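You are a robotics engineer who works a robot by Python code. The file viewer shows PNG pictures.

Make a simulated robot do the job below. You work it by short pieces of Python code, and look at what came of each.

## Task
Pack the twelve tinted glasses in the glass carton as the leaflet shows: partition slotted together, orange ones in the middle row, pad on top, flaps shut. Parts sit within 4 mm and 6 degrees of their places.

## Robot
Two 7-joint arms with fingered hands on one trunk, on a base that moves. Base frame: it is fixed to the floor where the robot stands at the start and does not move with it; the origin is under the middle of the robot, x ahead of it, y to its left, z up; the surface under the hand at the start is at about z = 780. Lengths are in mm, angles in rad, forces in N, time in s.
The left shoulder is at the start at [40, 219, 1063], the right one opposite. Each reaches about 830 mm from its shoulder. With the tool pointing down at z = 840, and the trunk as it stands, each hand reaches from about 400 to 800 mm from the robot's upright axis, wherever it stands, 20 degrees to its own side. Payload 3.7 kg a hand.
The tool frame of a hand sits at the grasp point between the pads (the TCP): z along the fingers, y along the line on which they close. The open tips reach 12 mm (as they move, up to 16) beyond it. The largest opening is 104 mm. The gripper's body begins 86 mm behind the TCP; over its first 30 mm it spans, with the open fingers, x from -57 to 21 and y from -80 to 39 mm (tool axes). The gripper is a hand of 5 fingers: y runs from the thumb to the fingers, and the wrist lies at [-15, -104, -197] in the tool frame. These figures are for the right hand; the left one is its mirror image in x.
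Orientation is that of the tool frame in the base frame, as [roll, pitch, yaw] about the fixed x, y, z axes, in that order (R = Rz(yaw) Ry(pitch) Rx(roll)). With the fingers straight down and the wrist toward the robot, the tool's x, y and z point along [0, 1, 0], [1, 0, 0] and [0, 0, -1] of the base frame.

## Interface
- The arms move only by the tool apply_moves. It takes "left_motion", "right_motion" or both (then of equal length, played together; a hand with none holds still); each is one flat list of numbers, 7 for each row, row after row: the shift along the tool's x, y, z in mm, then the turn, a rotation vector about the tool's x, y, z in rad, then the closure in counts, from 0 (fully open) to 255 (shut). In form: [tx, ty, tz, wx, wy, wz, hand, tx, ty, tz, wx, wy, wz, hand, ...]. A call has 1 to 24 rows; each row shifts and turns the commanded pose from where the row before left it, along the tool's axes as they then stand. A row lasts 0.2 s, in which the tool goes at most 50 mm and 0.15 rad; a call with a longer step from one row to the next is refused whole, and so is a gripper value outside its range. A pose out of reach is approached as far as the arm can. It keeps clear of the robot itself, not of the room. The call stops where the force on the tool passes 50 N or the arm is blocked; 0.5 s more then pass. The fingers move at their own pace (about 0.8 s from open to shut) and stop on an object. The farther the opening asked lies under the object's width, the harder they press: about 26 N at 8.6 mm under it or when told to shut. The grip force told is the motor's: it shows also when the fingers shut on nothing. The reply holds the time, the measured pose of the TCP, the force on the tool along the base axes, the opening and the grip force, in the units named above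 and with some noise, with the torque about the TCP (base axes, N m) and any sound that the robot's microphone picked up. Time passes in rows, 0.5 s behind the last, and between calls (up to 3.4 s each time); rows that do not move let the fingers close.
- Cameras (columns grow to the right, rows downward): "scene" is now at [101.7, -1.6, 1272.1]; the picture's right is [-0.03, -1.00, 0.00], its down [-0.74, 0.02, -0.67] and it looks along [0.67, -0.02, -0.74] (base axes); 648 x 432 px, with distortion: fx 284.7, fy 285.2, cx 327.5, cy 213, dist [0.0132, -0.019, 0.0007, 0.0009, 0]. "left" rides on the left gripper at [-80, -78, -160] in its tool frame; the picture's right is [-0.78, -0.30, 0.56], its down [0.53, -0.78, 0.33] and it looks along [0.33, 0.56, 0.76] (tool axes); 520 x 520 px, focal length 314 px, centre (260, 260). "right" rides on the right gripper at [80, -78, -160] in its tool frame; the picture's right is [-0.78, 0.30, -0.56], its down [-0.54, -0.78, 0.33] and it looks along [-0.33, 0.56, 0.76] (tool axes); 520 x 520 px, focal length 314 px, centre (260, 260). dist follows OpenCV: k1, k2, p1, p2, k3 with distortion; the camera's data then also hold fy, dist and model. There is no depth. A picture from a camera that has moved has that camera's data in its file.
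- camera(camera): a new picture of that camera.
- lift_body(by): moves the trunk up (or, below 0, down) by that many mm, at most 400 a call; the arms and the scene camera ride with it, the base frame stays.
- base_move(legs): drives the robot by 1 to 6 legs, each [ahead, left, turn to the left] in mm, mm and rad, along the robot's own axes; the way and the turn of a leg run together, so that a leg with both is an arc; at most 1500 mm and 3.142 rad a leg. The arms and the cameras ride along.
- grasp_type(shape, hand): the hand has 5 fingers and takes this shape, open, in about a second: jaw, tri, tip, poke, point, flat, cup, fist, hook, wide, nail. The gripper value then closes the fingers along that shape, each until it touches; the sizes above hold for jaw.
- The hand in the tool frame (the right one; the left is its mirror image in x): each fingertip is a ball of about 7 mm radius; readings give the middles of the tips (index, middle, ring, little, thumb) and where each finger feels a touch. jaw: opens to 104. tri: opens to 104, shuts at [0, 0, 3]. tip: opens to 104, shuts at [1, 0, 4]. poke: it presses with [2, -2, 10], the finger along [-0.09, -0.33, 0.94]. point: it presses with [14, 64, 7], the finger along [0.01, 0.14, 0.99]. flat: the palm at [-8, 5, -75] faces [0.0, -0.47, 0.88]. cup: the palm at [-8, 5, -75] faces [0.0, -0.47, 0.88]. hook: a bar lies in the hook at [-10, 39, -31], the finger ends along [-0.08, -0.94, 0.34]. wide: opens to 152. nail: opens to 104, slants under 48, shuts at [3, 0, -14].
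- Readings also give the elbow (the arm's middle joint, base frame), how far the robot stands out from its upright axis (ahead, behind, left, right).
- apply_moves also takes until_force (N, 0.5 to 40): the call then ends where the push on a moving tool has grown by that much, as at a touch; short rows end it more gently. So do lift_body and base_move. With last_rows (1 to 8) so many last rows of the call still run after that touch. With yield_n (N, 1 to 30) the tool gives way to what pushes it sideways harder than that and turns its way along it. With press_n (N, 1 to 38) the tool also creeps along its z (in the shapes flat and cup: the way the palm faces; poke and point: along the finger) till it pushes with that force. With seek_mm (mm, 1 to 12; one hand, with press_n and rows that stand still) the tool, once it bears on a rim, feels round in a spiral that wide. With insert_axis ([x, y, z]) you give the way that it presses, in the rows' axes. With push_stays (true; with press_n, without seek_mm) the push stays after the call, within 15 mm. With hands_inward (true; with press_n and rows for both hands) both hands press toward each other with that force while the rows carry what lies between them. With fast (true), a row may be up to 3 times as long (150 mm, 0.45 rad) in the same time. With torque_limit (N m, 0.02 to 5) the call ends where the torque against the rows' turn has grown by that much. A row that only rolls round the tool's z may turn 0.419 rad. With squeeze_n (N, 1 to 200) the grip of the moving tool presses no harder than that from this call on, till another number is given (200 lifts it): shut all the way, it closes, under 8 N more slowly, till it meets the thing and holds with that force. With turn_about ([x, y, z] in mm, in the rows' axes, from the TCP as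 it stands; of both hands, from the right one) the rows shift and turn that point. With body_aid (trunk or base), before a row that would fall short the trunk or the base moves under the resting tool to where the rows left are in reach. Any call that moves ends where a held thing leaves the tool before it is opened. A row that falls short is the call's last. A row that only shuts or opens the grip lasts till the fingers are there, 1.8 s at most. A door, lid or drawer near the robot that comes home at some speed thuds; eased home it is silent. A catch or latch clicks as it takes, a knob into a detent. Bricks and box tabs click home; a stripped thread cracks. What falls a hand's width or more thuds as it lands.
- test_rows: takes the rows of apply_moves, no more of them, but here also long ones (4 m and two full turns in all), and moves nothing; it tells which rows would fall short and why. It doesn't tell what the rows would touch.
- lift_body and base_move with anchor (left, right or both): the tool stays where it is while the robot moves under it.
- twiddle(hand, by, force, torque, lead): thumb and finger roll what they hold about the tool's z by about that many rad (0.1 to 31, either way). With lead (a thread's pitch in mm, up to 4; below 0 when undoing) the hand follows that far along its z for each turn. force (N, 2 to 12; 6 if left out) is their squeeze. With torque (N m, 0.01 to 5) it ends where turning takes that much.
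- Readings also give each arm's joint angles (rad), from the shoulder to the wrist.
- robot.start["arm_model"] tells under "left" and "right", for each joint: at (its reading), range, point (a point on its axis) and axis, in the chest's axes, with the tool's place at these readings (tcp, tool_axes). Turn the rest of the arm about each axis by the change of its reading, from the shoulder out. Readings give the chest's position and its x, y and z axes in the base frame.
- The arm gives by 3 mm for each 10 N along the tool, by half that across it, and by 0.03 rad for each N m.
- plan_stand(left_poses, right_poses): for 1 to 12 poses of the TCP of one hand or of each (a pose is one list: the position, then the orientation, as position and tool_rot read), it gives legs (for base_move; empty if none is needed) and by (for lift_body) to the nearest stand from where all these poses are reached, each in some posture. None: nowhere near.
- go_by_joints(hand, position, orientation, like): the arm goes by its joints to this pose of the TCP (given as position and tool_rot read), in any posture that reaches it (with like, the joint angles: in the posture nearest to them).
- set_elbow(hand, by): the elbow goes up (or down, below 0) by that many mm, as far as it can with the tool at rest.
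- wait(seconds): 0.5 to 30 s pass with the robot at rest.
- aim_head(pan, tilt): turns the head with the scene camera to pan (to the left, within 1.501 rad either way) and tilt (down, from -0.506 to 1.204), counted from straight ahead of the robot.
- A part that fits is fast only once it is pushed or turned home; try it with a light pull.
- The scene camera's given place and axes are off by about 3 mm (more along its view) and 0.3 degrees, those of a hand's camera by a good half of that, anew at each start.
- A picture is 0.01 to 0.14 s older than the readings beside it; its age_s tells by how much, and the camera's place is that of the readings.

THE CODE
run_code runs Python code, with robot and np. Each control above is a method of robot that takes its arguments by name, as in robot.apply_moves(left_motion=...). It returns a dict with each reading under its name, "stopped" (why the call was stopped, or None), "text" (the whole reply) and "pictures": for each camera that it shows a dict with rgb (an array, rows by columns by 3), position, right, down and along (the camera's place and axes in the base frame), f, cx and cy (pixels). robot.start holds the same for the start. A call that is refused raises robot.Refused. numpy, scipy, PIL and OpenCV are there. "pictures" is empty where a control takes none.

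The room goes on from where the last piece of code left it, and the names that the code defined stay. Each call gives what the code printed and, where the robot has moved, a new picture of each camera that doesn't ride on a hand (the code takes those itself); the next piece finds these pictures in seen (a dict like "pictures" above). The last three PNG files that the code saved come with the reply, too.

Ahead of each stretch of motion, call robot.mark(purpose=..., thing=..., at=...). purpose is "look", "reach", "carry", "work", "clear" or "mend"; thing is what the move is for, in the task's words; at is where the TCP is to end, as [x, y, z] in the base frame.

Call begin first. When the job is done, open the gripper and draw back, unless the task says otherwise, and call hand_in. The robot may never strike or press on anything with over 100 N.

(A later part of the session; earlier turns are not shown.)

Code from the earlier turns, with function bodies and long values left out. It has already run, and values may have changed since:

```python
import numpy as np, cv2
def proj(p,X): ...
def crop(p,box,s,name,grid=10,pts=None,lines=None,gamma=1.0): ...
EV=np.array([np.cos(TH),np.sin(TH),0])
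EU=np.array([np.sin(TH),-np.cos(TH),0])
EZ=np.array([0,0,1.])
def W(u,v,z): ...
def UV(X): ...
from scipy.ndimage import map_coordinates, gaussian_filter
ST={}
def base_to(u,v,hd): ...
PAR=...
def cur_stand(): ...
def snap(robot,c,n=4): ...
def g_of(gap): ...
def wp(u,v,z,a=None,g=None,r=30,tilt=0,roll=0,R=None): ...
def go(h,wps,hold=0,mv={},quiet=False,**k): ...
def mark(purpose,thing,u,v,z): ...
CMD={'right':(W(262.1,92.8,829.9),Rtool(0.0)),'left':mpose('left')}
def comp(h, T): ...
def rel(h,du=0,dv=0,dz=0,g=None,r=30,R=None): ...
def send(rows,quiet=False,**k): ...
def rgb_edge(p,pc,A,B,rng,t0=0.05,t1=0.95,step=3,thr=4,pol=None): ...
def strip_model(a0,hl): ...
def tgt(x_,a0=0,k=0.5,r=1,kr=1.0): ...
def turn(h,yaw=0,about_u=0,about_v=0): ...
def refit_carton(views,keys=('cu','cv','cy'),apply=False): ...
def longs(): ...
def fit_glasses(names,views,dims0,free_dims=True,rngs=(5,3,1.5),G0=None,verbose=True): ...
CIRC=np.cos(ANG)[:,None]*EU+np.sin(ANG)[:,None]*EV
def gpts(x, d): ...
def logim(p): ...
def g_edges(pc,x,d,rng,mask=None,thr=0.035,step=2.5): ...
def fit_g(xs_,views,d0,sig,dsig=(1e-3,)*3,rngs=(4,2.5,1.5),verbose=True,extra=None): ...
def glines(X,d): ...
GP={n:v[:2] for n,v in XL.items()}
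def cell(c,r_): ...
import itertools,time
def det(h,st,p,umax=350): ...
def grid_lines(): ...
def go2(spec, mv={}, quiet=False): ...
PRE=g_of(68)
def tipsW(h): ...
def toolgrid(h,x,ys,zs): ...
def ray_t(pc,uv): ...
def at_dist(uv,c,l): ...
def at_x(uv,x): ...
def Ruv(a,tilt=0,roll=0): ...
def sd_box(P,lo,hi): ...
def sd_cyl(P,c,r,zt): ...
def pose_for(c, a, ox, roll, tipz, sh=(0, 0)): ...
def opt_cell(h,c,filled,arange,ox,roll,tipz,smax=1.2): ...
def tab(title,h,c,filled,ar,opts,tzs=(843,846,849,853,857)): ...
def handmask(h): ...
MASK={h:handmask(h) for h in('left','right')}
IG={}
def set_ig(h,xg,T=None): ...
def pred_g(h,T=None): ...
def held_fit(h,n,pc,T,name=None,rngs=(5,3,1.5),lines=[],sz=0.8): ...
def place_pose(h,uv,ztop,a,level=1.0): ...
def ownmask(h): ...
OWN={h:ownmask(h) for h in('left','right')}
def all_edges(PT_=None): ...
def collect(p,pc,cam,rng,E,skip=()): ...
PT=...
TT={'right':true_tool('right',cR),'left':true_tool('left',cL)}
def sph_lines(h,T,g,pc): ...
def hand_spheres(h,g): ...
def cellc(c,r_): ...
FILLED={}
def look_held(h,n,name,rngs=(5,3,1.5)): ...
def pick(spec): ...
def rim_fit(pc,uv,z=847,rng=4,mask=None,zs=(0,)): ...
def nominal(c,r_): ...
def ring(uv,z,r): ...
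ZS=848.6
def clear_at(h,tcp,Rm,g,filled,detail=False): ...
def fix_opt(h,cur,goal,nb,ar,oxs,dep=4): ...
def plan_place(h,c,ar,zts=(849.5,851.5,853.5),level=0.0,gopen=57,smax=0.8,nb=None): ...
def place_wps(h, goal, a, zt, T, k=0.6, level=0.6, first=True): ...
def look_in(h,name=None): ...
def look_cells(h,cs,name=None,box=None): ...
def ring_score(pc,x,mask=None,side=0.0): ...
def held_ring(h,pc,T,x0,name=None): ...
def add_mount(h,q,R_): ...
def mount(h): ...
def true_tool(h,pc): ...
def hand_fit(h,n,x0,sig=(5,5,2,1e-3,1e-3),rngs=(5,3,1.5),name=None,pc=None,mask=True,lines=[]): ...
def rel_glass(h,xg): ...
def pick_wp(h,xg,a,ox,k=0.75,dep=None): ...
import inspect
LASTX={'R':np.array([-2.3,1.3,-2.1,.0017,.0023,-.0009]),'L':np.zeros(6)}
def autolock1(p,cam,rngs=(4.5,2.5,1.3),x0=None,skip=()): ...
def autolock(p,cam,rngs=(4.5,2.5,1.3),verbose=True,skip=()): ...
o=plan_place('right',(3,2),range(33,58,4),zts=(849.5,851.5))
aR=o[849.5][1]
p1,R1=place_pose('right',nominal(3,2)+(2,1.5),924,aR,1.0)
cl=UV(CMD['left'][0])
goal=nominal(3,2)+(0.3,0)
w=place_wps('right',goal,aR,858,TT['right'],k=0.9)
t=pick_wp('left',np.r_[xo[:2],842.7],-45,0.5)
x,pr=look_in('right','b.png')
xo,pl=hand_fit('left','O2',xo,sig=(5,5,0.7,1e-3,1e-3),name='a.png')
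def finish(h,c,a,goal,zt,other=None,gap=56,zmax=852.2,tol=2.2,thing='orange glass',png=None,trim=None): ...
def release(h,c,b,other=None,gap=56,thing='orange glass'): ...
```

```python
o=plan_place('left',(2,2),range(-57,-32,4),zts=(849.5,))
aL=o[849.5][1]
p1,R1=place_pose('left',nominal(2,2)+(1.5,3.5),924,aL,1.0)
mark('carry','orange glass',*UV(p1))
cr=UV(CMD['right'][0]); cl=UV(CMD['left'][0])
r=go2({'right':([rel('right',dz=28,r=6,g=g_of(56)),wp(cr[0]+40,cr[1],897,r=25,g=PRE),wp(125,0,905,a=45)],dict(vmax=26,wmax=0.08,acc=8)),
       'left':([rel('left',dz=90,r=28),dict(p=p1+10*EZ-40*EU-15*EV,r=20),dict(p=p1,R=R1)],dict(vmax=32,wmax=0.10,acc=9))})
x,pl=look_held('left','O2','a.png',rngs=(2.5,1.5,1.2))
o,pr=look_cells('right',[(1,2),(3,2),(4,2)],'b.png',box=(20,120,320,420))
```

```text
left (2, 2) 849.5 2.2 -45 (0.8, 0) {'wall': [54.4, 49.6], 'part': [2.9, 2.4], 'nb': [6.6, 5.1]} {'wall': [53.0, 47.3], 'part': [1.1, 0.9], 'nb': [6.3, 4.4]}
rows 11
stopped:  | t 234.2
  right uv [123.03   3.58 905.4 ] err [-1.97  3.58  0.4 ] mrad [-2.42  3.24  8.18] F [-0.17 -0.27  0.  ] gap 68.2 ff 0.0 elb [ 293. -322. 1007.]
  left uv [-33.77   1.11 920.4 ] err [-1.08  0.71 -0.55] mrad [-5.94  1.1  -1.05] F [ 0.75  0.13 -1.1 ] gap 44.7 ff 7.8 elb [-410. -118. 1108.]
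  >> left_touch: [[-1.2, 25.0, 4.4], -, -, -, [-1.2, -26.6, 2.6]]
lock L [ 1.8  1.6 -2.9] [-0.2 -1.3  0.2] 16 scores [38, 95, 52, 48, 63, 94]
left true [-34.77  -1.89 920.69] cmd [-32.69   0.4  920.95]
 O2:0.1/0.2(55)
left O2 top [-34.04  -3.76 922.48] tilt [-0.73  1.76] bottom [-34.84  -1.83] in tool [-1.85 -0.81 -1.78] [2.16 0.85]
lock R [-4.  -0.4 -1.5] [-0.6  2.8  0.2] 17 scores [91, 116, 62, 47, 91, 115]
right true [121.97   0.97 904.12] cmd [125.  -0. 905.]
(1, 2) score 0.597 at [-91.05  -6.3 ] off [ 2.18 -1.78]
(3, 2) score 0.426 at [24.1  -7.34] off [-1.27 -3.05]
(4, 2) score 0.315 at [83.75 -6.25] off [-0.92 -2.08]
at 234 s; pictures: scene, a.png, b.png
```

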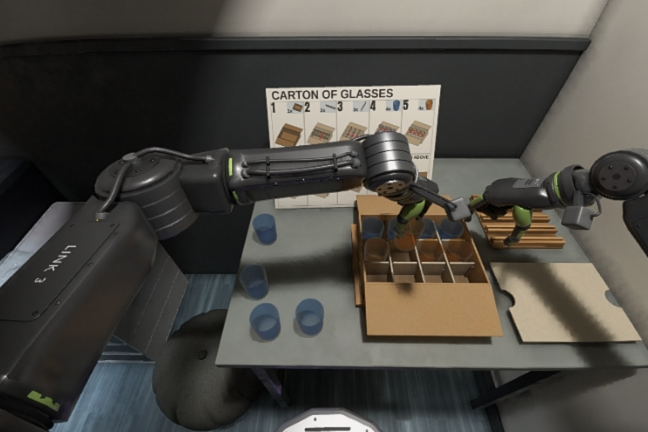

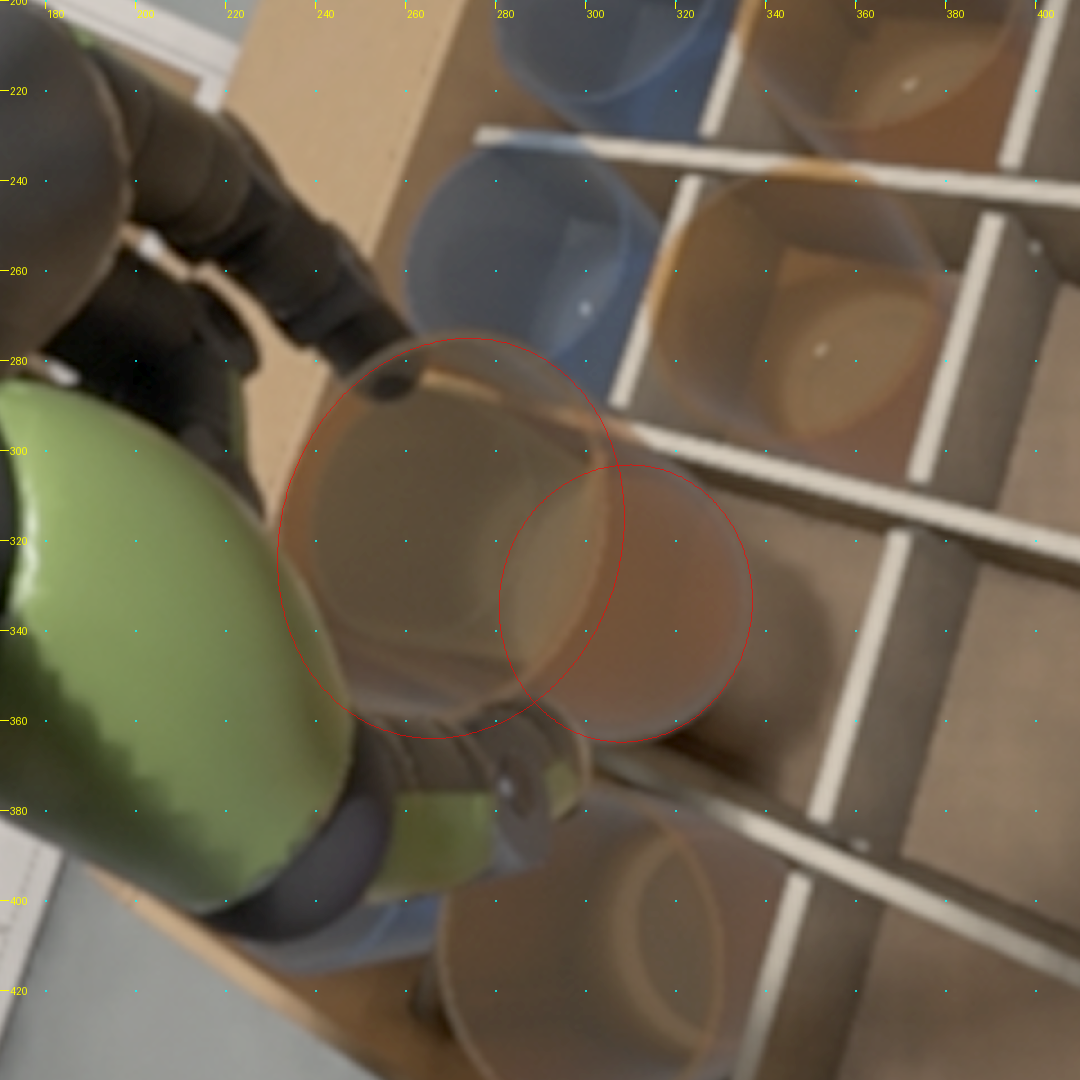

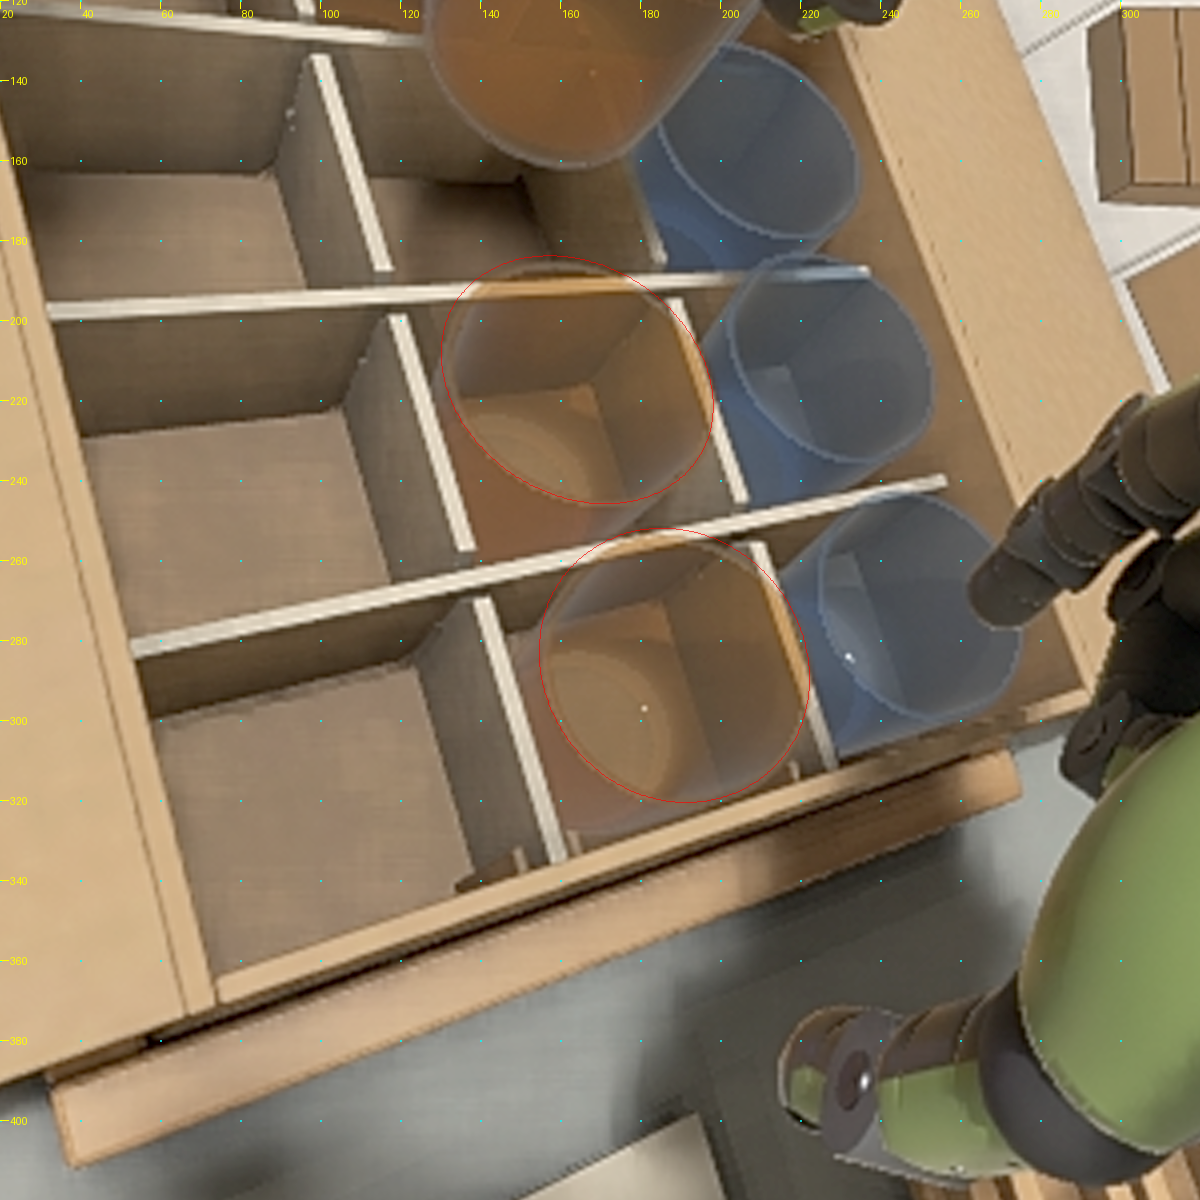

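```python
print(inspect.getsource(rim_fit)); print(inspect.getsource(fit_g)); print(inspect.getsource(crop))
pr=autolock(snap(robot,'right',8),'R',verbose=False); pl=autolock(snap(robot,'left',8),'L',verbose=False)
crop(pr,(115,170,235,330),7,'b.png',lines=[ring(nominal(c,2),ZS,26.85) for c in (3,4)],gamma=0.7,grid=20)
crop(pl,(300,170,420,310),8,'a.png',lines=[ring(nominal(c,2),ZS,26.85) for c in (3,4)],gamma=0.7,grid=20)
```

```text
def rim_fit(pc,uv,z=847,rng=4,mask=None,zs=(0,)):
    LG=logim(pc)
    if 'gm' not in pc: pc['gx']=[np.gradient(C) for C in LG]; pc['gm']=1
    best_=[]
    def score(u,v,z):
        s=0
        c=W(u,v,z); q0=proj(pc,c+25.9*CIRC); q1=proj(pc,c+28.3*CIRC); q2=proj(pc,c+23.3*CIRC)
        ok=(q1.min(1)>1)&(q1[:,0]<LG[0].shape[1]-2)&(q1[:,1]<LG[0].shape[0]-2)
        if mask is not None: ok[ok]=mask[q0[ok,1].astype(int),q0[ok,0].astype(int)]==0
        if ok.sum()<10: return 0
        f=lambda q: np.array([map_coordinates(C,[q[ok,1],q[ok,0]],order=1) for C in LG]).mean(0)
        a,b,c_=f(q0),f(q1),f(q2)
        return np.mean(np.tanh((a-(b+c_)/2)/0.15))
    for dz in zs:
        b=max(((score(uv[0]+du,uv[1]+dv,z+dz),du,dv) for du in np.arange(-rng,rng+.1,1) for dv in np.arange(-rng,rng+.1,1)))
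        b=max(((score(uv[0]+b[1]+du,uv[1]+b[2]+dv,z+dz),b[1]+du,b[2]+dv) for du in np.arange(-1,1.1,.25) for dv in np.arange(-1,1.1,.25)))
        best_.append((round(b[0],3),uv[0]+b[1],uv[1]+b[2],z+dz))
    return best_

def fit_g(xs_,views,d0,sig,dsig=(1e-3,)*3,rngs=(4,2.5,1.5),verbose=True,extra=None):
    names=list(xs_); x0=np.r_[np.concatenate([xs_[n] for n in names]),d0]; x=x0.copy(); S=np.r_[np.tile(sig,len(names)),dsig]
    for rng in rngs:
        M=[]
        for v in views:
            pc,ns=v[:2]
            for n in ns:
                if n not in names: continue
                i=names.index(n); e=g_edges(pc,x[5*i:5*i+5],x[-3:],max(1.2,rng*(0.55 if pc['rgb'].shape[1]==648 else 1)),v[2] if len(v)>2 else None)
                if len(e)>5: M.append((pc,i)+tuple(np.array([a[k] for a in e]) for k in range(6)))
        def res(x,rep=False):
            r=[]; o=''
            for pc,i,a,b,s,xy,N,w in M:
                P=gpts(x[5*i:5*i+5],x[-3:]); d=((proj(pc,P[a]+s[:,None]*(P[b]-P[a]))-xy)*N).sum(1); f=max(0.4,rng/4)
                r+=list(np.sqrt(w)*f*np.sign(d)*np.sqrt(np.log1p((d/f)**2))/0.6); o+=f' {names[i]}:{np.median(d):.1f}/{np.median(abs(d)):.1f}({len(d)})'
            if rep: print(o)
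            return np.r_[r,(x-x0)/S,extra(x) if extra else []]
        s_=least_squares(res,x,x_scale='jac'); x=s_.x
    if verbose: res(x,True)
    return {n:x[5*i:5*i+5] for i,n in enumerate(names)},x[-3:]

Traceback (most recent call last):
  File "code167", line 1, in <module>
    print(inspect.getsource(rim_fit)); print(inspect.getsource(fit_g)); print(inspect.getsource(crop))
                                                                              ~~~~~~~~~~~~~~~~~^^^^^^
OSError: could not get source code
at 234 s; pictures: none, as the robot has not moved
```

```python
pr=autolock(snap(robot,'right',8),'R',verbose=False); pl=autolock(snap(robot,'left',8),'L',verbose=False)
crop(pr,(115,170,235,330),7,'b.png',lines=[ring(nominal(c,2),ZS,26.85) for c in (3,4)],gamma=0.7,grid=20)
crop(pl,(300,170,420,310),8,'a.png',lines=[ring(nominal(c,2),ZS,26.85) for c in (3,4)],gamma=0.7,grid=20)
for c in (1,3,4):
    print(c,[np.round(np.array(rim_fit(p_,FILLED[(c,2)],z=ZS,mask=OWN[h])[0][:3])-np.r_[0,nominal(c,2)],2) for p_,h in ((pr,'right'),(pl,'left'))])
```

```text
lock R [-4.1 -0.4 -1.5] [-0.5  2.9  0.2] 17 scores [91, 115, 60, 46, 91, 115]
lock L [ 1.8  1.6 -2.9] [-0.1 -1.3  0.2] 16 scores [39, 95, 52, 48, 63, 95]
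1 [array([ 0.59,  2.18, -1.78]), array([ 0.72,  2.18, -1.78])]
3 [array([ 0.42, -1.27, -3.05]), array([ 0.38,  0.73, -2.05])]
4 [array([ 0.31, -0.92, -2.08]), array([ 0.57,  0.58, -1.83])]
at 234 s; pictures: b.png, a.png
```

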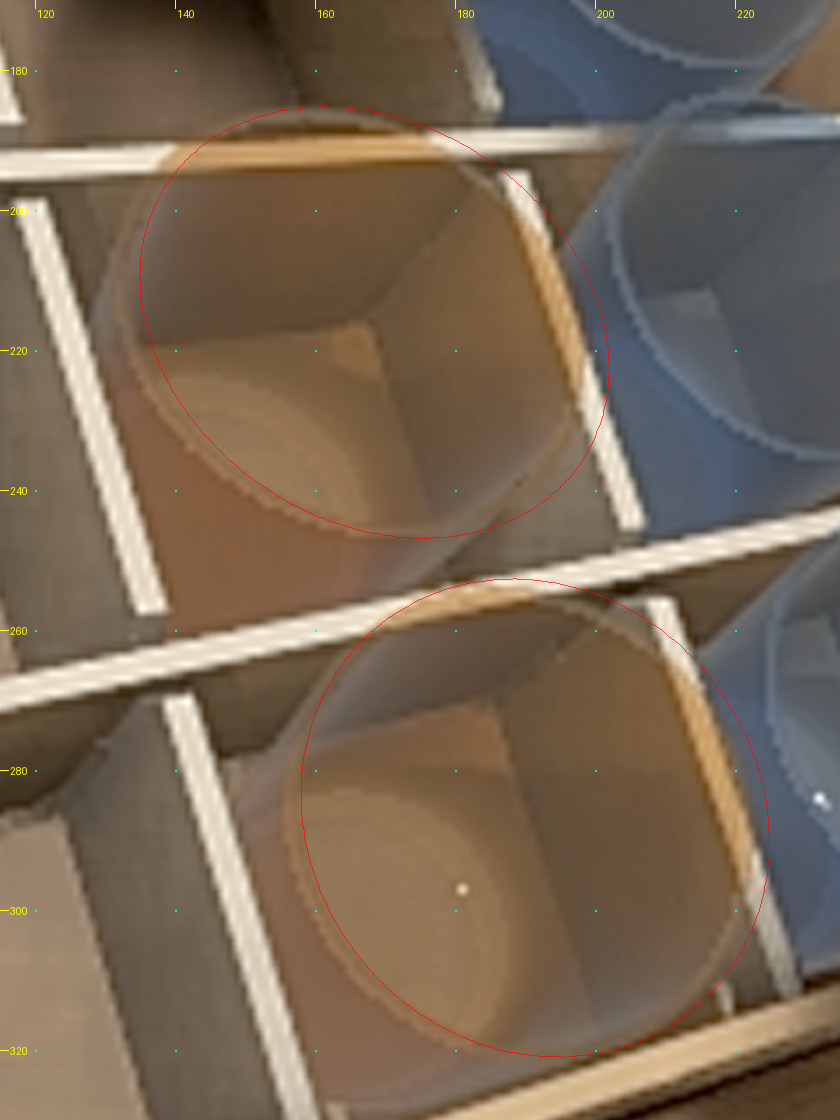

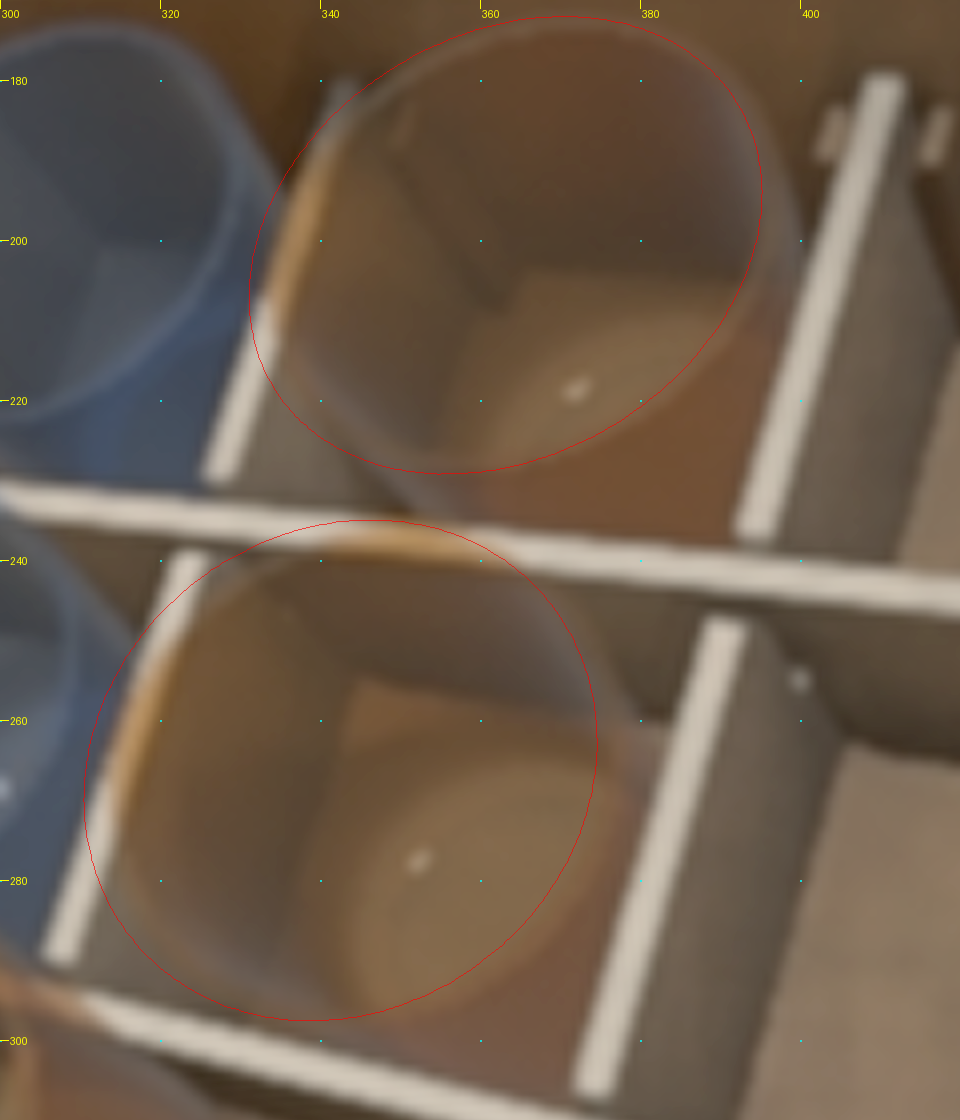

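```python
def rim_score(pc,u,v,z,mask,R=25.9):
    LG=logim(pc); c=W(u,v,z); q0=proj(pc,c+R*CIRC); q1=proj(pc,c+(R+2.4)*CIRC); q2=proj(pc,c+(R-2.6)*CIRC)
    ok=(q1.min(1)>1)&(q1[:,0]<LG[0].shape[1]-2)&(q1[:,1]<LG[0].shape[0]-2)
    if mask is not None: ok[ok]=mask[q0[ok,1].astype(int),q0[ok,0].astype(int)]==0
    if ok.sum()<10: return 0,0
    f=lambda q: np.array([map_coordinates(C,[q[ok,1],q[ok,0]],order=1) for C in LG]).mean(0)
    return np.mean(np.tanh((f(q0)-(f(q1)+f(q2))/2)/0.15)),ok.mean()
from scipy.optimize import minimize
def rim2(views,c,z0=ZS,freez=True,R=25.9):
    n=nominal(*c); s=FILLED.get(c,n)
    def f(x): 
        return -sum((lambda a:a[0]*a[1])(rim_score(p_,x[0],x[1],x[2] if freez else z0,m_,R)) for p_,m_ in views)
    g=[(f([s[0]+du,s[1]+dv,z0+dz]),du,dv,dz) for du in np.arange(-3,3.1,1) for dv in np.arange(-3,3.1,1) for dz in ((-2,-1,0,1) if freez else (0,))]
    b=min(g); x0=np.array([s[0]+b[1],s[1]+b[2],z0+b[3]]); r=minimize(f,x0,method='Nelder-Mead',options=dict(xatol=0.05,fatol=1e-3,initial_simplex=np.r_[[x0],x0+0.5*np.eye(3)]))
    return np.r_[r.x[:2]-n,r.x[2],-r.fun]
for c in [(1,2),(3,2),(4,2),(2,1),(3,1),(4,1)]:
    print(c,rim2([(pr,OWN['right']),(pl,OWN['left']|MASK['left'] if False else OWN['left'])],c))
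```

```text
(1, 2) [  2.    -1.67 848.39   1.1 ]
(3, 2) [  0.09  -3.37 849.87   0.69]
(4, 2) [ -0.6   -2.62 849.87   0.77]
(2, 1) [  2.52  -2.22 850.17   0.74]
(3, 1) [ -0.9   -2.45 849.81   0.95]
(4, 1) [ -0.8   -2.59 849.55   1.03]
at 234 s; pictures: none, as the robot has not moved
```

```python
print(PT,PAR)
for h,p_ in (('right',pr),('left',pl)):
    s,x,o=autolock1(p_['nom'] if False else snap(robot,h,4),h[0].upper(),(2.5,1.3),LASTX[h[0].upper()]); print(h,o)
```

```text
[[-29.67  -0.  ]
 [ 29.51  -0.  ]
 [-58.71  -0.02]
 [  0.75  -0.02]
 [ 59.9   -0.03]] {'cu': np.float64(-4.284669020485947), 'cv': np.float64(-4.344543733769779), 'cy': np.float64(0.00195809191460559), 'a': np.float64(116.8283624274842), 'b': np.float64(87.47742693603945), 'zt': np.float64(854.162493332328), 'zf': np.float64(785.3903487180327), 'aw': np.float64(120.63305972917793), 'vff': np.float64(178.3724701706266), 'zff': np.float64(830.896627579061), 'vnf': np.float64(-178.1558784874558), 'znf': np.float64(831.8719373339536), 'pu': np.float64(281.8498319055936), 'pv': np.float64(-93.8438898094833), 'py': np.float64(-0.0010181918766750148), 'pa': np.float64(115.02208084181295), 'pb': np.float64(85.42115044613864), 'pz': np.float64(799.1796985295397), 'zs': np.float64(838.1812213817598), 'sy': np.float64(0.0006043074321256738), 'v1': np.float64(54.19655153861925), 'v2': np.float64(90.51022854016651), 'v3': np.float64(126.79941001026809), 'v4': np.float64(162.97286616424816), 'v5': np.float64(199.261951885294), 'tz': np.float64(778.9415211414604), 'tf': np.float64(-218.33390618997413), 'tl': np.float64(-403.9396012043753), 'tr': np.float64(426.9975517514012), 'tb': np.float64(397.63814907714556), 'ty': np.float64(-0.00010096963714917652)}
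right {'rimF': (-0.0, 32), 'rimN': (0.2, 45), 'rimL': (0.1, 24), 'rimR': (-0.2, 33), 'ff': (-0.5, 23), 'ffL': (0.1, 5), 'nfR': (-0.0, 14), 'l0-1': (0.5, 46), 'l01': (-0.2, 45), 'l1-1': (-0.3, 26), 'l11': (0.5, 25), 's2-1': (0.7, 15), 's21': (-0.4, 16), 's3-1': (0.1, 37), 's31': (0.1, 37), 's4-1': (0.3, 38), 's41': (-0.0, 37)}
left {'rimF': (0.0, 16), 'rimN': (0.1, 58), 'rimL': (-0.0, 11), 'rimR': (0.1, 30), 'ff': (-0.2, 8), 'ffR': (0.2, 9), 'l0-1': (0.7, 51), 'l01': (-0.0, 49), 'l1-1': (-0.4, 25), 'l11': (1.0, 23), 's2-1': (0.6, 7), 's21': (-0.1, 15), 's3-1': (0.3, 33), 's31': (0.5, 33), 's4-1': (0.3, 36), 's41': (0.4, 36)}
at 234 s; pictures: none, as the robot has not moved
```

```python
FILLED[(1,2)]=nominal(1,2)+(2.1,-1.8); FILLED[(3,2)]=nominal(3,2)+(-0.4,-2.4); FILLED[(4,2)]=nominal(4,2)+(-0.2,-2.0)
IG['left']=(np.array([-0.6,-0.6,-2.6]),np.array([0.010,0.009,1.]))
goal=nominal(2,2)+(0.2,1.0)
w=place_wps('left',goal,aL,858,TT['left'],k=0.9)
mark('carry','orange glass',goal[0],goal[1],856)
r=go('left',w,mv=dict(until_force=2.5),vmax=5,acc=3,vend=3,wmax=0.03)
x,pl=look_in('left','a.png'); print(IG['left'],goal)
```

```text
stopped:  | t 237.7
  left uv [-31.09  -0.56 855.9 ] err [0.76 0.22 0.27] mrad [-3.82 -2.03 -1.73] F [-0.27  0.58 -0.9 ] gap 44.7 ff 8.4 elb [-407. -126. 1074.]
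  >> left_touch: [[-0.4, 25.0, 4.0], -, -, -, [-1.0, -27.3, 3.4]]
lock L [ 1.9  1.1 -1.5] [-0.6 -1.6  0.3] 15 scores [91, 92, 50, 50, 59, 88]
left true [-32.9   -3.65 855.42] cmd [-31.85  -0.78 855.63] glass [-32.92  -4.48 858.02   0.32   0.34] rim [  0.61 -31.17  -3.48 858.02]
(array([-0.87,  0.37, -2.6 ]), array([0.01, 0.01, 1.  ])) [-33.73  -3.4 ]
at 238 s; pictures: scene, a.png
```

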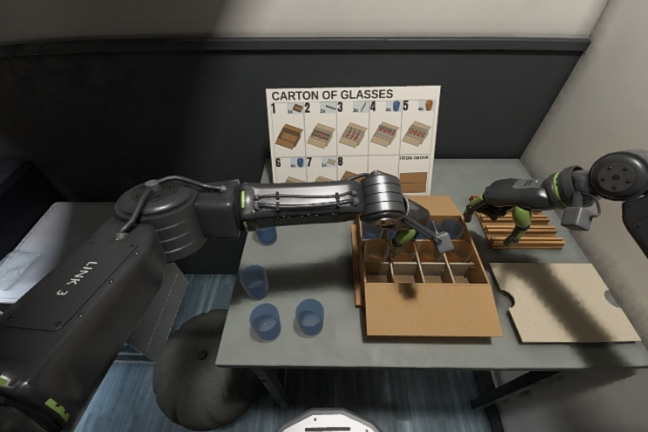

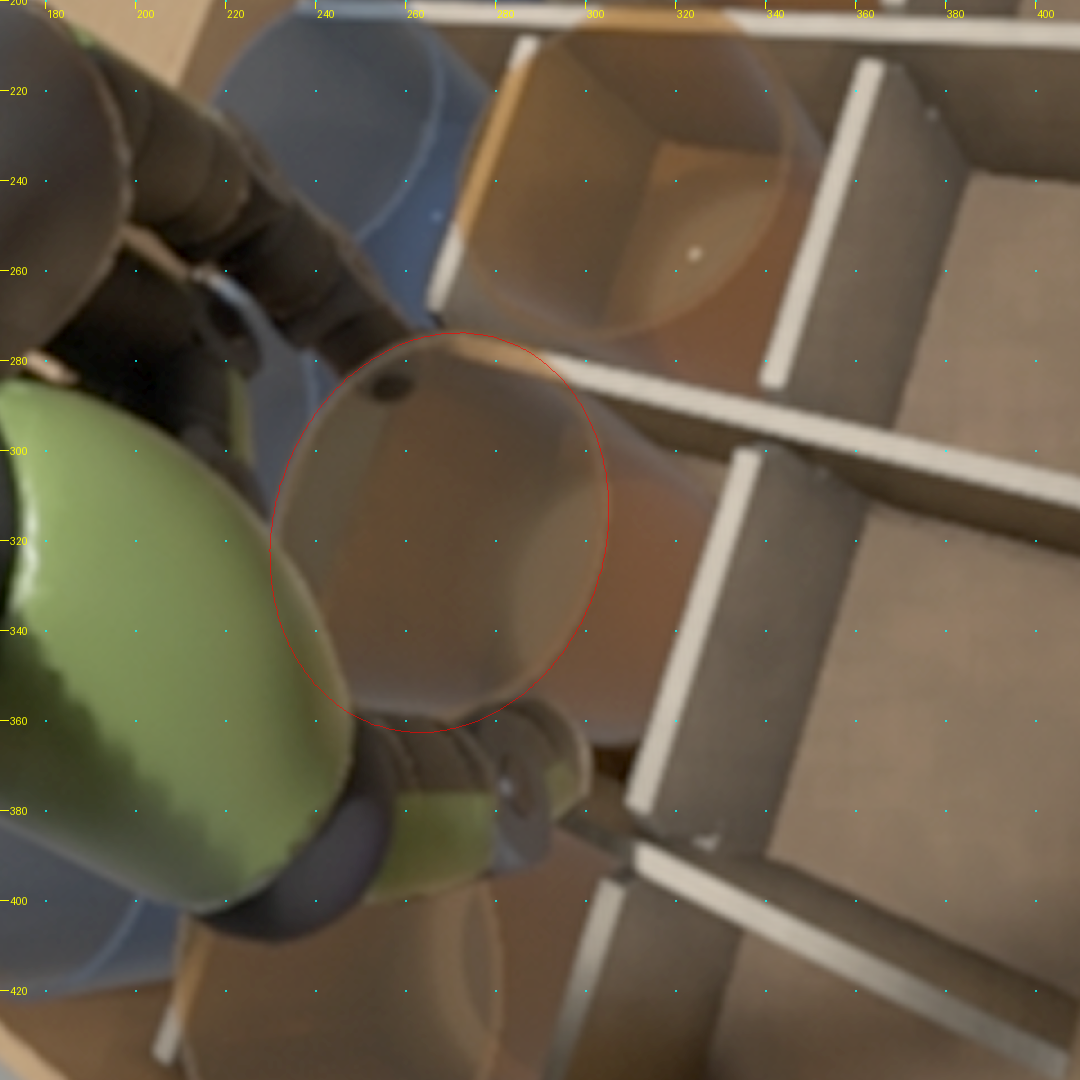

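```python
IG['left']=(np.array([-0.8,0.0,-2.6]),IG['left'][1])
finish('left',(2,2),aL,nominal(2,2)+(0,1.2),849.5,None,gap=55,tol=2.5)
```

```text
rows 5
stopped:  | t 239.2
  left uv [-31.47  -1.7  846.4 ] err [ 1.95 -1.26 -0.71] mrad [-4.29  0.07 -1.02] F [-0.19  0.05 -0.2 ] gap 44.7 ff 7.4 elb [-403. -123. 1068.]
  >> left_touch: [[-1.1, 25.5, 4.5], -, -, -, [-1.2, -26.9, 3.2]]
lock L [ 1.5  1.8 -3.5] [-2.4 -0.6 -1.7] 16 scores [45, 86, 51, 50, 56, 86]
left true [-34.16  -4.62 847.05] cmd [-33.42  -0.44 847.11] glass [-33.58  -5.18 849.65  -0.34   0.78] rim [  0.68 -32.33  -4.43 849.65]
bottom off [0.6  0.45] True
stopped:  | t 240.5
  left uv [-31.52  -1.48 846.7 ] err [ 1.9  -1.04 -0.41] mrad [-2.88 -1.35 -1.03] F [-0.94 -0.49 -0.2 ] gap 56.1 ff 0.0 elb [-403. -123. 1068.]
  >> left_mean force: [0.0, 0.18, -0.16] | right_mean force: [-0.29, -0.1, 0.04]
at 241 s; pictures: scene
```

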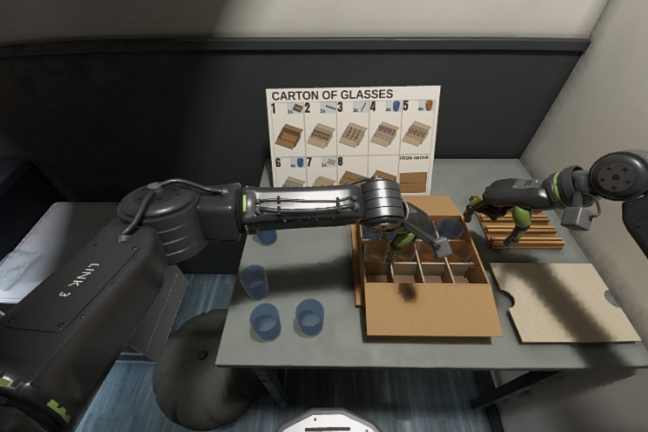

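```python
def gap_for(ox): return 2*np.sqrt(34.35**2-ox**2)-15-7.5
def opt2(h,c,nb,ar,ox,zt=849.5,dz=-2.0,smax=0.8,roll=0,dgo=8):
    b=(-99,); g=gap_for(ox)
    for a in ar:
        Rm=Ruv(a,0,roll)
        for sh in itertools.product((-smax,0,smax),repeat=2):
            t=np.r_[nominal(*c)+sh,zt]-Rm@np.array([-ox,-1.0,dz])
            v=min(clear_at(h,t,Rm,g+1,nb),clear_at(h,t,Rm,g+dgo,nb)+1.5)-0.2*np.abs(sh).sum()
            if v>b[0]: b=(round(v,1),a,sh,clear_at(h,t,Rm,g+1,nb,True),clear_at(h,t,Rm,g+dgo,nb,True))
    return b
nb=[np.array(v) for v in FILLED.values()]
for h,c,ar,oxs in [('left',(4,3),range(-62,-28,3),(4,6,8,10,12)),('right',(1,3),range(29,63,3),(-4,-6,-8,-10,-12))]:
    for ox in oxs:
        for zt in (849.5,851.5):
            print(h,c,ox,zt,opt2(h,c,nb,ar,ox,zt))
```

```text
left (4, 3) 4 849.5 (np.float64(-3.5), -44, (0, 0.8), {'wall': [-2.8, -2.9], 'part': [2.2, 2.3], 'nb': [3.5, 45.1]}, {'wall': [-4.3, -4.8], 'part': [1.7, 1.8], 'nb': [2.8, 48.3]})
left (4, 3) 4 851.5 (np.float64(-2.8), -47, (-0.8, 0), {'wall': [-2.6, -1.5], 'part': [4.7, 3.8], 'nb': [5.4, 45.2]}, {'wall': [-4.2, -3.5], 'part': [4.0, 3.7], 'nb': [4.7, 48.3]})
left (4, 3) 6 849.5 (np.float64(-2.1), -44, (0, 0.8), {'wall': [-1.5, -1.5], 'part': [1.9, 2.0], 'nb': [1.6, 44.0]}, {'wall': [-2.7, -3.4], 'part': [1.7, 1.7], 'nb': [0.9, 47.2]})
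left (4, 3) 6 851.5 (np.float64(-1.4), -44, (0, 0.8), {'wall': [-0.7, -0.7], 'part': [3.9, 3.9], 'nb': [1.7, 44.0]}, {'wall': [-2.0, -2.8], 'part': [3.7, 3.7], 'nb': [0.9, 47.2]})
left (4, 3) 8 849.5 (np.float64(-0.6), -44, (0, 0.8), {'wall': [-0.1, 0.1], 'part': [1.7, 1.8], 'nb': [-0.3, 42.8]}, {'wall': [-1.2, -1.9], 'part': [1.7, 1.7], 'nb': [-0.9, 46.0]})
left (4, 3) 8 851.5 (np.float64(-0.0), -47, (-0.8, 0), {'wall': [0.1, 1.6], 'part': [4.0, 3.7], 'nb': [1.6, 42.8]}, {'wall': [-1.3, -0.3], 'part': [3.7, 3.7], 'nb': [0.9, 44.6]})
left (4, 3) 10 849.5 (np.float64(0.1), -47, (-0.8, -0.8), {'wall': [0.7, 1.8], 'part': [1.9, 1.7], 'nb': [0.4, 42.0]}, {'wall': [-0.5, -0.1], 'part': [1.7, 1.7], 'nb': [-0.3, 43.3]})
left (4, 3) 10 851.5 (np.float64(0.7), -47, (0, -0.8), {'wall': [0.9, 2.5], 'part': [3.9, 3.7], 'nb': [0.9, 41.9]}, {'wall': [-0.6, 0.6], 'part': [3.7, 3.7], 'nb': [0.2, 43.6]})
left (4, 3) 12 849.5 (np.float64(-0.2), -50, (0, -0.8), {'wall': [-0.0, 5.2], 'part': [1.9, 1.7], 'nb': [0.4, 38.6]}, {'wall': [-1.3, 3.4], 'part': [1.7, 1.8], 'nb': [-0.1, 39.6]})
left (4, 3) 12 851.5 (np.float64(0.3), -50, (0, -0.8), {'wall': [1.0, 5.9], 'part': [3.8, 3.7], 'nb': [0.5, 38.6]}, {'wall': [-0.6, 4.1], 'part': [3.7, 3.8], 'nb': [-0.1, 39.6]})
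right (1, 3) -4 849.5 (np.float64(-3.3), 47, (0.8, 0), {'wall': [-3.1, -2.6], 'part': [3.1, 1.8], 'nb': [6.4, 44.9]}, {'wall': [-4.7, -4.4], 'part': [2.1, 1.7], 'nb': [5.9, 47.9]})
right (1, 3) -4 851.5 (np.float64(-2.6), 47, (0.8, 0), {'wall': [-2.4, -1.9], 'part': [4.9, 3.8], 'nb': [6.4, 44.9]}, {'wall': [-3.9, -3.8], 'part': [4.1, 3.7], 'nb': [5.9, 47.9]})
right (1, 3) -6 849.5 (np.float64(-2.0), 47, (0.8, 0), {'wall': [-1.8, -1.1], 'part': [2.5, 1.7], 'nb': [4.5, 43.7]}, {'wall': [-3.2, -2.9], 'part': [1.8, 1.7], 'nb': [3.9, 46.8]})
right (1, 3) -6 851.5 (np.float64(-1.2), 47, (0.8, 0), {'wall': [-1.1, -0.3], 'part': [4.4, 3.7], 'nb': [4.5, 43.7]}, {'wall': [-2.5, -2.3], 'part': [3.8, 3.7], 'nb': [3.9, 46.8]})
right (1, 3) -8 849.5 (np.float64(-0.7), 47, (0.8, 0), {'wall': [-0.5, 0.5], 'part': [2.1, 1.7], 'nb': [2.6, 42.4]}, {'wall': [-1.7, -1.4], 'part': [1.7, 1.7], 'nb': [2.0, 45.5]})
right (1, 3) -8 851.5 (np.float64(0.2), 47, (0.8, 0), {'wall': [0.3, 1.3], 'part': [4.0, 3.7], 'nb': [2.6, 42.4]}, {'wall': [-1.1, -0.7], 'part': [3.7, 3.7], 'nb': [2.0, 45.5]})
right (1, 3) -10 849.5 (np.float64(0.6), 47, (0.8, -0.8), {'wall': [0.9, 1.5], 'part': [2.0, 1.7], 'nb': [1.4, 41.7]}, {'wall': [-0.3, -0.5], 'part': [1.7, 1.8], 'nb': [0.8, 44.9]})
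right (1, 3) -10 851.5 (np.float64(1.1), 47, (0.8, -0.8), {'wall': [1.8, 2.2], 'part': [4.0, 3.7], 'nb': [1.5, 41.7]}, {'wall': [0.4, 0.3], 'part': [3.7, 3.8], 'nb': [0.8, 44.9]})
right (1, 3) -12 849.5 (np.float64(0.6), 50, (0.8, -0.8), {'wall': [0.9, 4.8], 'part': [2.0, 1.7], 'nb': [1.0, 39.0]}, {'wall': [-0.4, 3.1], 'part': [1.7, 2.1], 'nb': [0.5, 42.2]})
right (1, 3) -12 851.5 (np.float64(1.0), 50, (0, -0.8), {'wall': [1.2, 5.6], 'part': [3.9, 3.7], 'nb': [1.5, 38.7]}, {'wall': [-0.4, 3.8], 'part': [3.7, 3.9], 'nb': [0.9, 41.9]})
at 241 s; pictures: none, as the robot has not moved
```

```python
def yv(a): return np.array([-np.sin(np.radians(a)),np.cos(np.radians(a))])
RP=25.6
allc=[nominal(c,3) for c in (1,2,3,4)]
for h,c,ar in [('right',4,(40,45,50,60,70)),('left',1,(-40,-45,-50,-60,-70)),('left',2,(-40,-45,-50,-60)),('left',3,(-40,-45,-50))]:
    nb_=nb+[nominal(k,3) for k in {4:(),1:(4,),2:(4,1),3:(4,1,2)}[c]]
    for a in ar:
        t=np.r_[nominal(c,3)+RP*yv(a),ZS-2.3]
        print(h,c,a,clear_at(h,t,Ruv(a),1,nb_,True),clear_at(h,t,Ruv(a),12,nb_,True))
for st in [cur_stand(),(-160,-540,-8,90),(-190,-520,-4,90),(-190,-540,0,90),(-200,-560,0,90),(-200,-520,2,90)]:
    print(np.round(st))
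    print('  R B6',[det('right',st,(*(GP['B6']+RP*yv(a)),841,a)) for a in (30,45,60,75)],'c4',[det('right',st,(*(nominal(4,3)+RP*yv(a)),848,a)) for a in (45,55,65)])
    print('  L',[(n,[det('left',st,(*(GP[n]+RP*yv(a)),841,a)) for a in (-30,-45)]) for n in ('B1','B4','B5')],[(c,det('left',st,(*(nominal(c,3)+RP*yv(-47)),848,-47))) for c in (1,2,3)])
```

```text
right 4 40 {'wall': [41.9, 19.6], 'part': [1.4, 9.8], 'nb': [2.7, 11.1]} {'wall': [45.4, 17.7], 'part': [0.5, 13.6], 'nb': [0.8, 14.7]}
right 4 45 {'wall': [43.7, 19.5], 'part': [2.1, 10.6], 'nb': [2.5, 12.3]} {'wall': [47.6, 17.5], 'part': [0.6, 14.1], 'nb': [0.6, 15.4]}
right 4 50 {'wall': [41.6, 19.5], 'part': [1.2, 10.1], 'nb': [3.0, 13.5]} {'wall': [45.1, 17.4], 'part': [0.5, 13.9], 'nb': [1.1, 16.1]}
right 4 60 {'wall': [36.9, 19.5], 'part': [0.5, 8.7], 'nb': [5.7, 16.2]} {'wall': [39.7, 17.1], 'part': [0.7, 12.9], 'nb': [4.0, 17.8]}
right 4 70 {'wall': [31.8, 19.5], 'part': [0.5, 7.6], 'nb': [11.0, 18.7]} {'wall': [33.7, 16.9], 'part': [1.6, 12.2], 'nb': [9.7, 19.6]}
left 1 -40 {'wall': [42.1, 19.8], 'part': [1.6, 10.1], 'nb': [3.1, 11.0]} {'wall': [45.7, 17.9], 'part': [0.5, 13.9], 'nb': [2.1, 14.7]}
left 1 -45 {'wall': [43.3, 19.7], 'part': [1.9, 10.7], 'nb': [4.0, 12.1]} {'wall': [47.2, 17.7], 'part': [0.6, 14.2], 'nb': [2.1, 15.4]}
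left 1 -50 {'wall': [41.2, 19.7], 'part': [1.1, 9.9], 'nb': [4.5, 13.3]} {'wall': [44.8, 17.6], 'part': [0.5, 13.7], 'nb': [2.7, 16.1]}
left 1 -60 {'wall': [36.6, 19.7], 'part': [0.5, 8.5], 'nb': [7.8, 15.9]} {'wall': [39.3, 17.3], 'part': [0.7, 12.7], 'nb': [6.2, 17.7]}
left 1 -70 {'wall': [31.4, 19.7], 'part': [0.5, 7.5], 'nb': [13.6, 18.6]} {'wall': [33.3, 17.1], 'part': [1.8, 12.0], 'nb': [12.5, 19.5]}
left 2 -40 {'wall': [45.4, 21.0], 'part': [1.5, 10.0], 'nb': [2.3, 13.5]} {'wall': [49.6, 18.8], 'part': [0.5, 13.8], 'nb': [0.3, 17.1]}
left 2 -45 {'wall': [43.4, 21.1], 'part': [1.9, 10.7], 'nb': [2.2, 14.6]} {'wall': [47.3, 19.1], 'part': [0.6, 14.2], 'nb': [0.2, 17.8]}
left 2 -50 {'wall': [41.3, 21.3], 'part': [1.1, 9.9], 'nb': [2.7, 15.9]} {'wall': [44.9, 19.1], 'part': [0.5, 13.7], 'nb': [0.7, 18.5]}
left 2 -60 {'wall': [36.7, 21.2], 'part': [0.5, 8.5], 'nb': [5.6, 18.5]} {'wall': [39.4, 19.1], 'part': [0.7, 12.7], 'nb': [3.8, 20.2]}
left 3 -40 {'wall': [41.0, 21.1], 'part': [1.5, 9.9], 'nb': [2.5, 10.9]} {'wall': [40.2, 18.9], 'part': [0.5, 13.7], 'nb': [0.6, 14.4]}
left 3 -45 {'wall': [37.8, 21.2], 'part': [1.9, 10.7], 'nb': [2.4, 12.1]} {'wall': [36.8, 19.2], 'part': [0.6, 14.2], 'nb': [0.5, 15.1]}
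left 3 -50 {'wall': [34.9, 21.4], 'part': [1.1, 9.9], 'nb': [2.6, 13.2]} {'wall': [33.9, 19.2], 'part': [0.5, 13.7], 'nb': [1.1, 15.9]}
[-189. -464.    2.   89.]
  R B6 ['0.32j4', '0.33j4', '0.36j4', '0.42j4'] c4 ['0.45j4', '0.51j4', '0.56j4']
  L [('B1', ['0.91j4', '0.99j4']), ('B4', ['0.33j4', '0.39j4']), ('B5', ['0.07j4', '0.11j4'])] [(1, '0.58j2'), (2, '0.39j2'), (3, '0.20j2')]
[-160 -540   -8   90]
  R B6 ['0.50j2', '0.54j2', '0.55j2', '0.55j2'] c4 ['0.87j4', '0.93j4', '1.00j4']
  L [('B1', ['1.12j4', '1.18j6']), ('B4', ['0.49j4', '0.56j4']), ('B5', ['0.19j4', '0.24j4'])] [(1, '0.81j4'), (2, '0.65j2'), (3, '0.47j2')]
[-190 -520   -4   90]
  R B6 ['0.56j4', '0.58j4', '0.62j4', '0.69j4'] c4 ['0.75j4', '0.81j4', '0.87j4']
  L [('B1', ['1.09j4', '1.12j2']), ('B4', ['0.47j4', '0.53j4']), ('B5', ['0.18j4', '0.23j4'])] [(1, '0.67j2'), (2, '0.48j2'), (3, '0.29j2')]
[-190 -540    0   90]
  R B6 ['0.57j4', '0.59j4', '0.63j4', '0.70j4'] c4 ['0.77j4', '0.83j4', '0.90j4']
  L [('B1', ['0.97j2', '0.95j2']), ('B4', ['0.60j4', '0.67j4']), ('B5', ['0.30j4', '0.35j4'])] [(1, '0.56j2'), (2, '0.38j2'), (3, '0.17j2')]
[-200 -560    0   90]
  R B6 ['0.61j4', '0.64j4', '0.69j4', '0.76j4'] c4 ['0.87j4', '0.93j4', '1.00j4']
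  L [('B1', ['0.89j2', '0.86j2']), ('B4', ['0.69j4', '0.75j4']), ('B5', ['0.38j4', '0.43j4'])] [(1, '0.51j2'), (2, '0.32j2'), (3, '0.10j2')]
[-200 -520    2   90]
  R B6 ['0.45j4', '0.47j4', '0.51j4', '0.58j4'] c4 ['0.67j4', '0.73j4', '0.79j4']
  L [('B1', ['0.95j2', '0.93j2']), ('B4', ['0.56j4', '0.62j4']), ('B5', ['0.27j4', '0.31j4'])] [(1, '0.51j2'), (2, '0.32j2'), (3, '0.11j2')]
at 241 s; pictures: none, as the robot has not moved
```

```python
st=(-170,-535,-5,90)
print('R',det('right',st,(*(GP['B6']+RP*yv(55)),841,55)),det('right',st,(*(nominal(4,3)+RP*yv(60)),848,60)),'L',[det('left',st,(*(GP[n]+RP*yv(-45)),841,-45)) for n in ('B1','B4','B5')],[det('left',st,(*(nominal(c,3)+RP*yv(a)),848,a)) for c,a in ((1,-60),(2,-58),(3,-47))])
cl=UV(CMD['left'][0]); cr=UV(CMD['right'][0])
mark('clear','orange glass',-200,60,905)
r=go('left',[rel('left',dz=30,r=6,g=g_of(55)),wp(cl[0]-40,cl[1]+12,900,r=25),wp(-200,60,905,a=-38,g=g_of(26))],vmax=30,wmax=0.08,acc=8)
o,pr=look_cells('right',[(2,2),(1,2),(3,2)],'b.png',box=(40,60,280,300))
```

```text
R 0.64j2 0.90j4 L ['1.14j2', '0.57j4', '0.26j4'] ['0.75j2', '0.57j2', '0.37j2']
stopped:  | t 243.2
  left uv [-199.13   59.84  905.9 ] err [ 0.87 -0.16  0.9 ] mrad [-7.99  3.73 -4.2 ] F [-0.73 -0.03  0.4 ] gap 25.2 ff 0.1 elb [-540. -146. 1111.]
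lock R [-4.2 -0.4 -1.6] [ 0.5  3.5 -0.2] 17 scores [98, 124, 98, 65, 98, 121]
right true [122.26   0.65 904.22] cmd [125.  -0. 905.]
(2, 2) score 0.612 at [-34.58  -7.2 ] off [-0.65 -2.8 ]
(1, 2) score 0.647 at [-91.63  -6.32] off [ 1.6 -1.8]
(3, 2) score 0.419 at [24.22 -7.19] off [-1.15 -2.9 ]
at 243 s; pictures: scene, b.png
```

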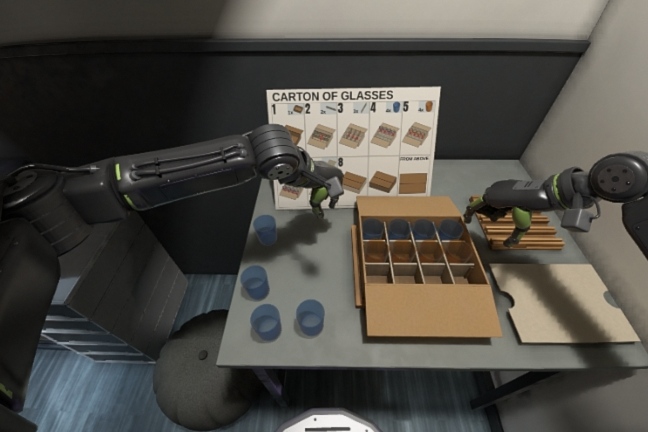

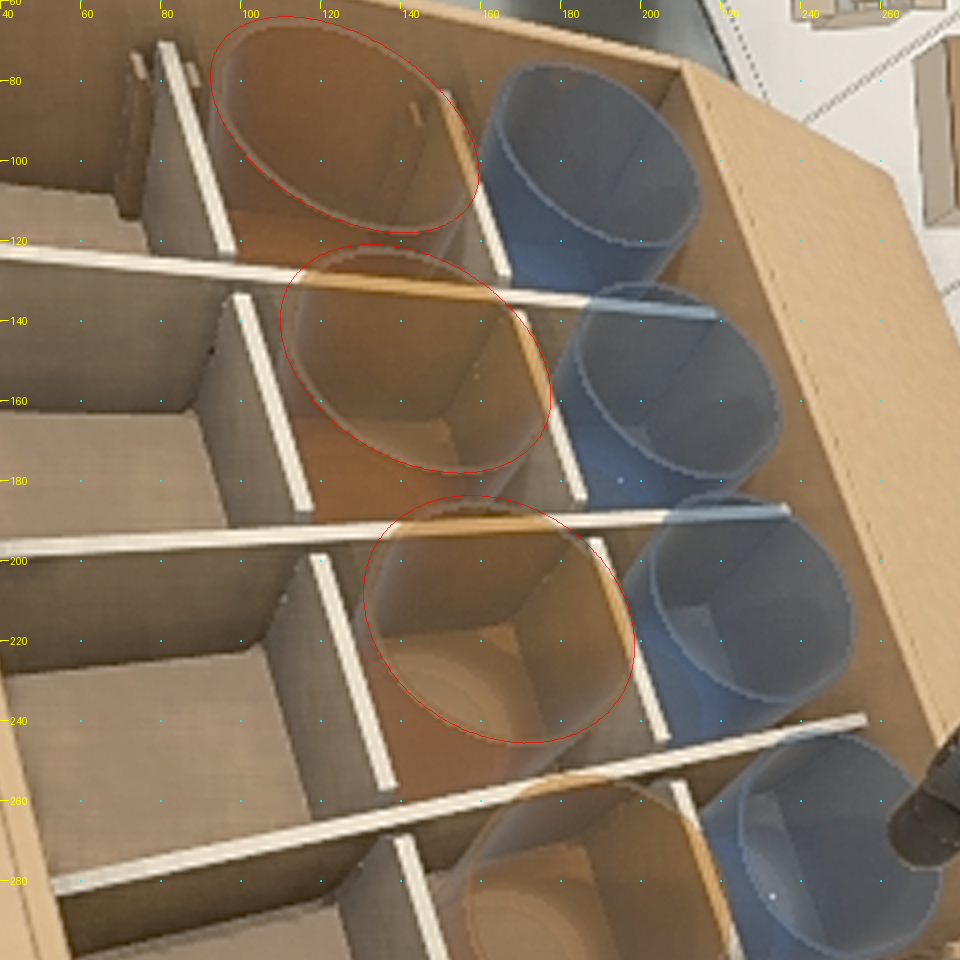

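```python
FILLED[(2,2)]=nominal(2,2)+(-0.3,-2.4)
legs=base_to(-170,-535,-5); print(legs)
# where do elbow and hands go?
s0=cur_stand()
for k in ('right_elbow','right_position','left_position','left_elbow'):
    d=UV(ST[k])[:2]-np.array(s0[:2]); t_=np.radians(-5-s0[2]); print(k,np.array([-170,-535])+np.array([[np.cos(t_),-np.sin(t_)],[np.sin(t_),np.cos(t_)]])@d)
```

```text
[[-70.70423053629949, -21.42138464485909, -0.11464701358048202]]
right_elbow [ 326.5  -452.67]
right_position [ 194.03 -106.82]
left_position [-119.89  -13.75]
left_elbow [-481.63 -179.48]
at 243 s; pictures: none, as the robot has not moved
```

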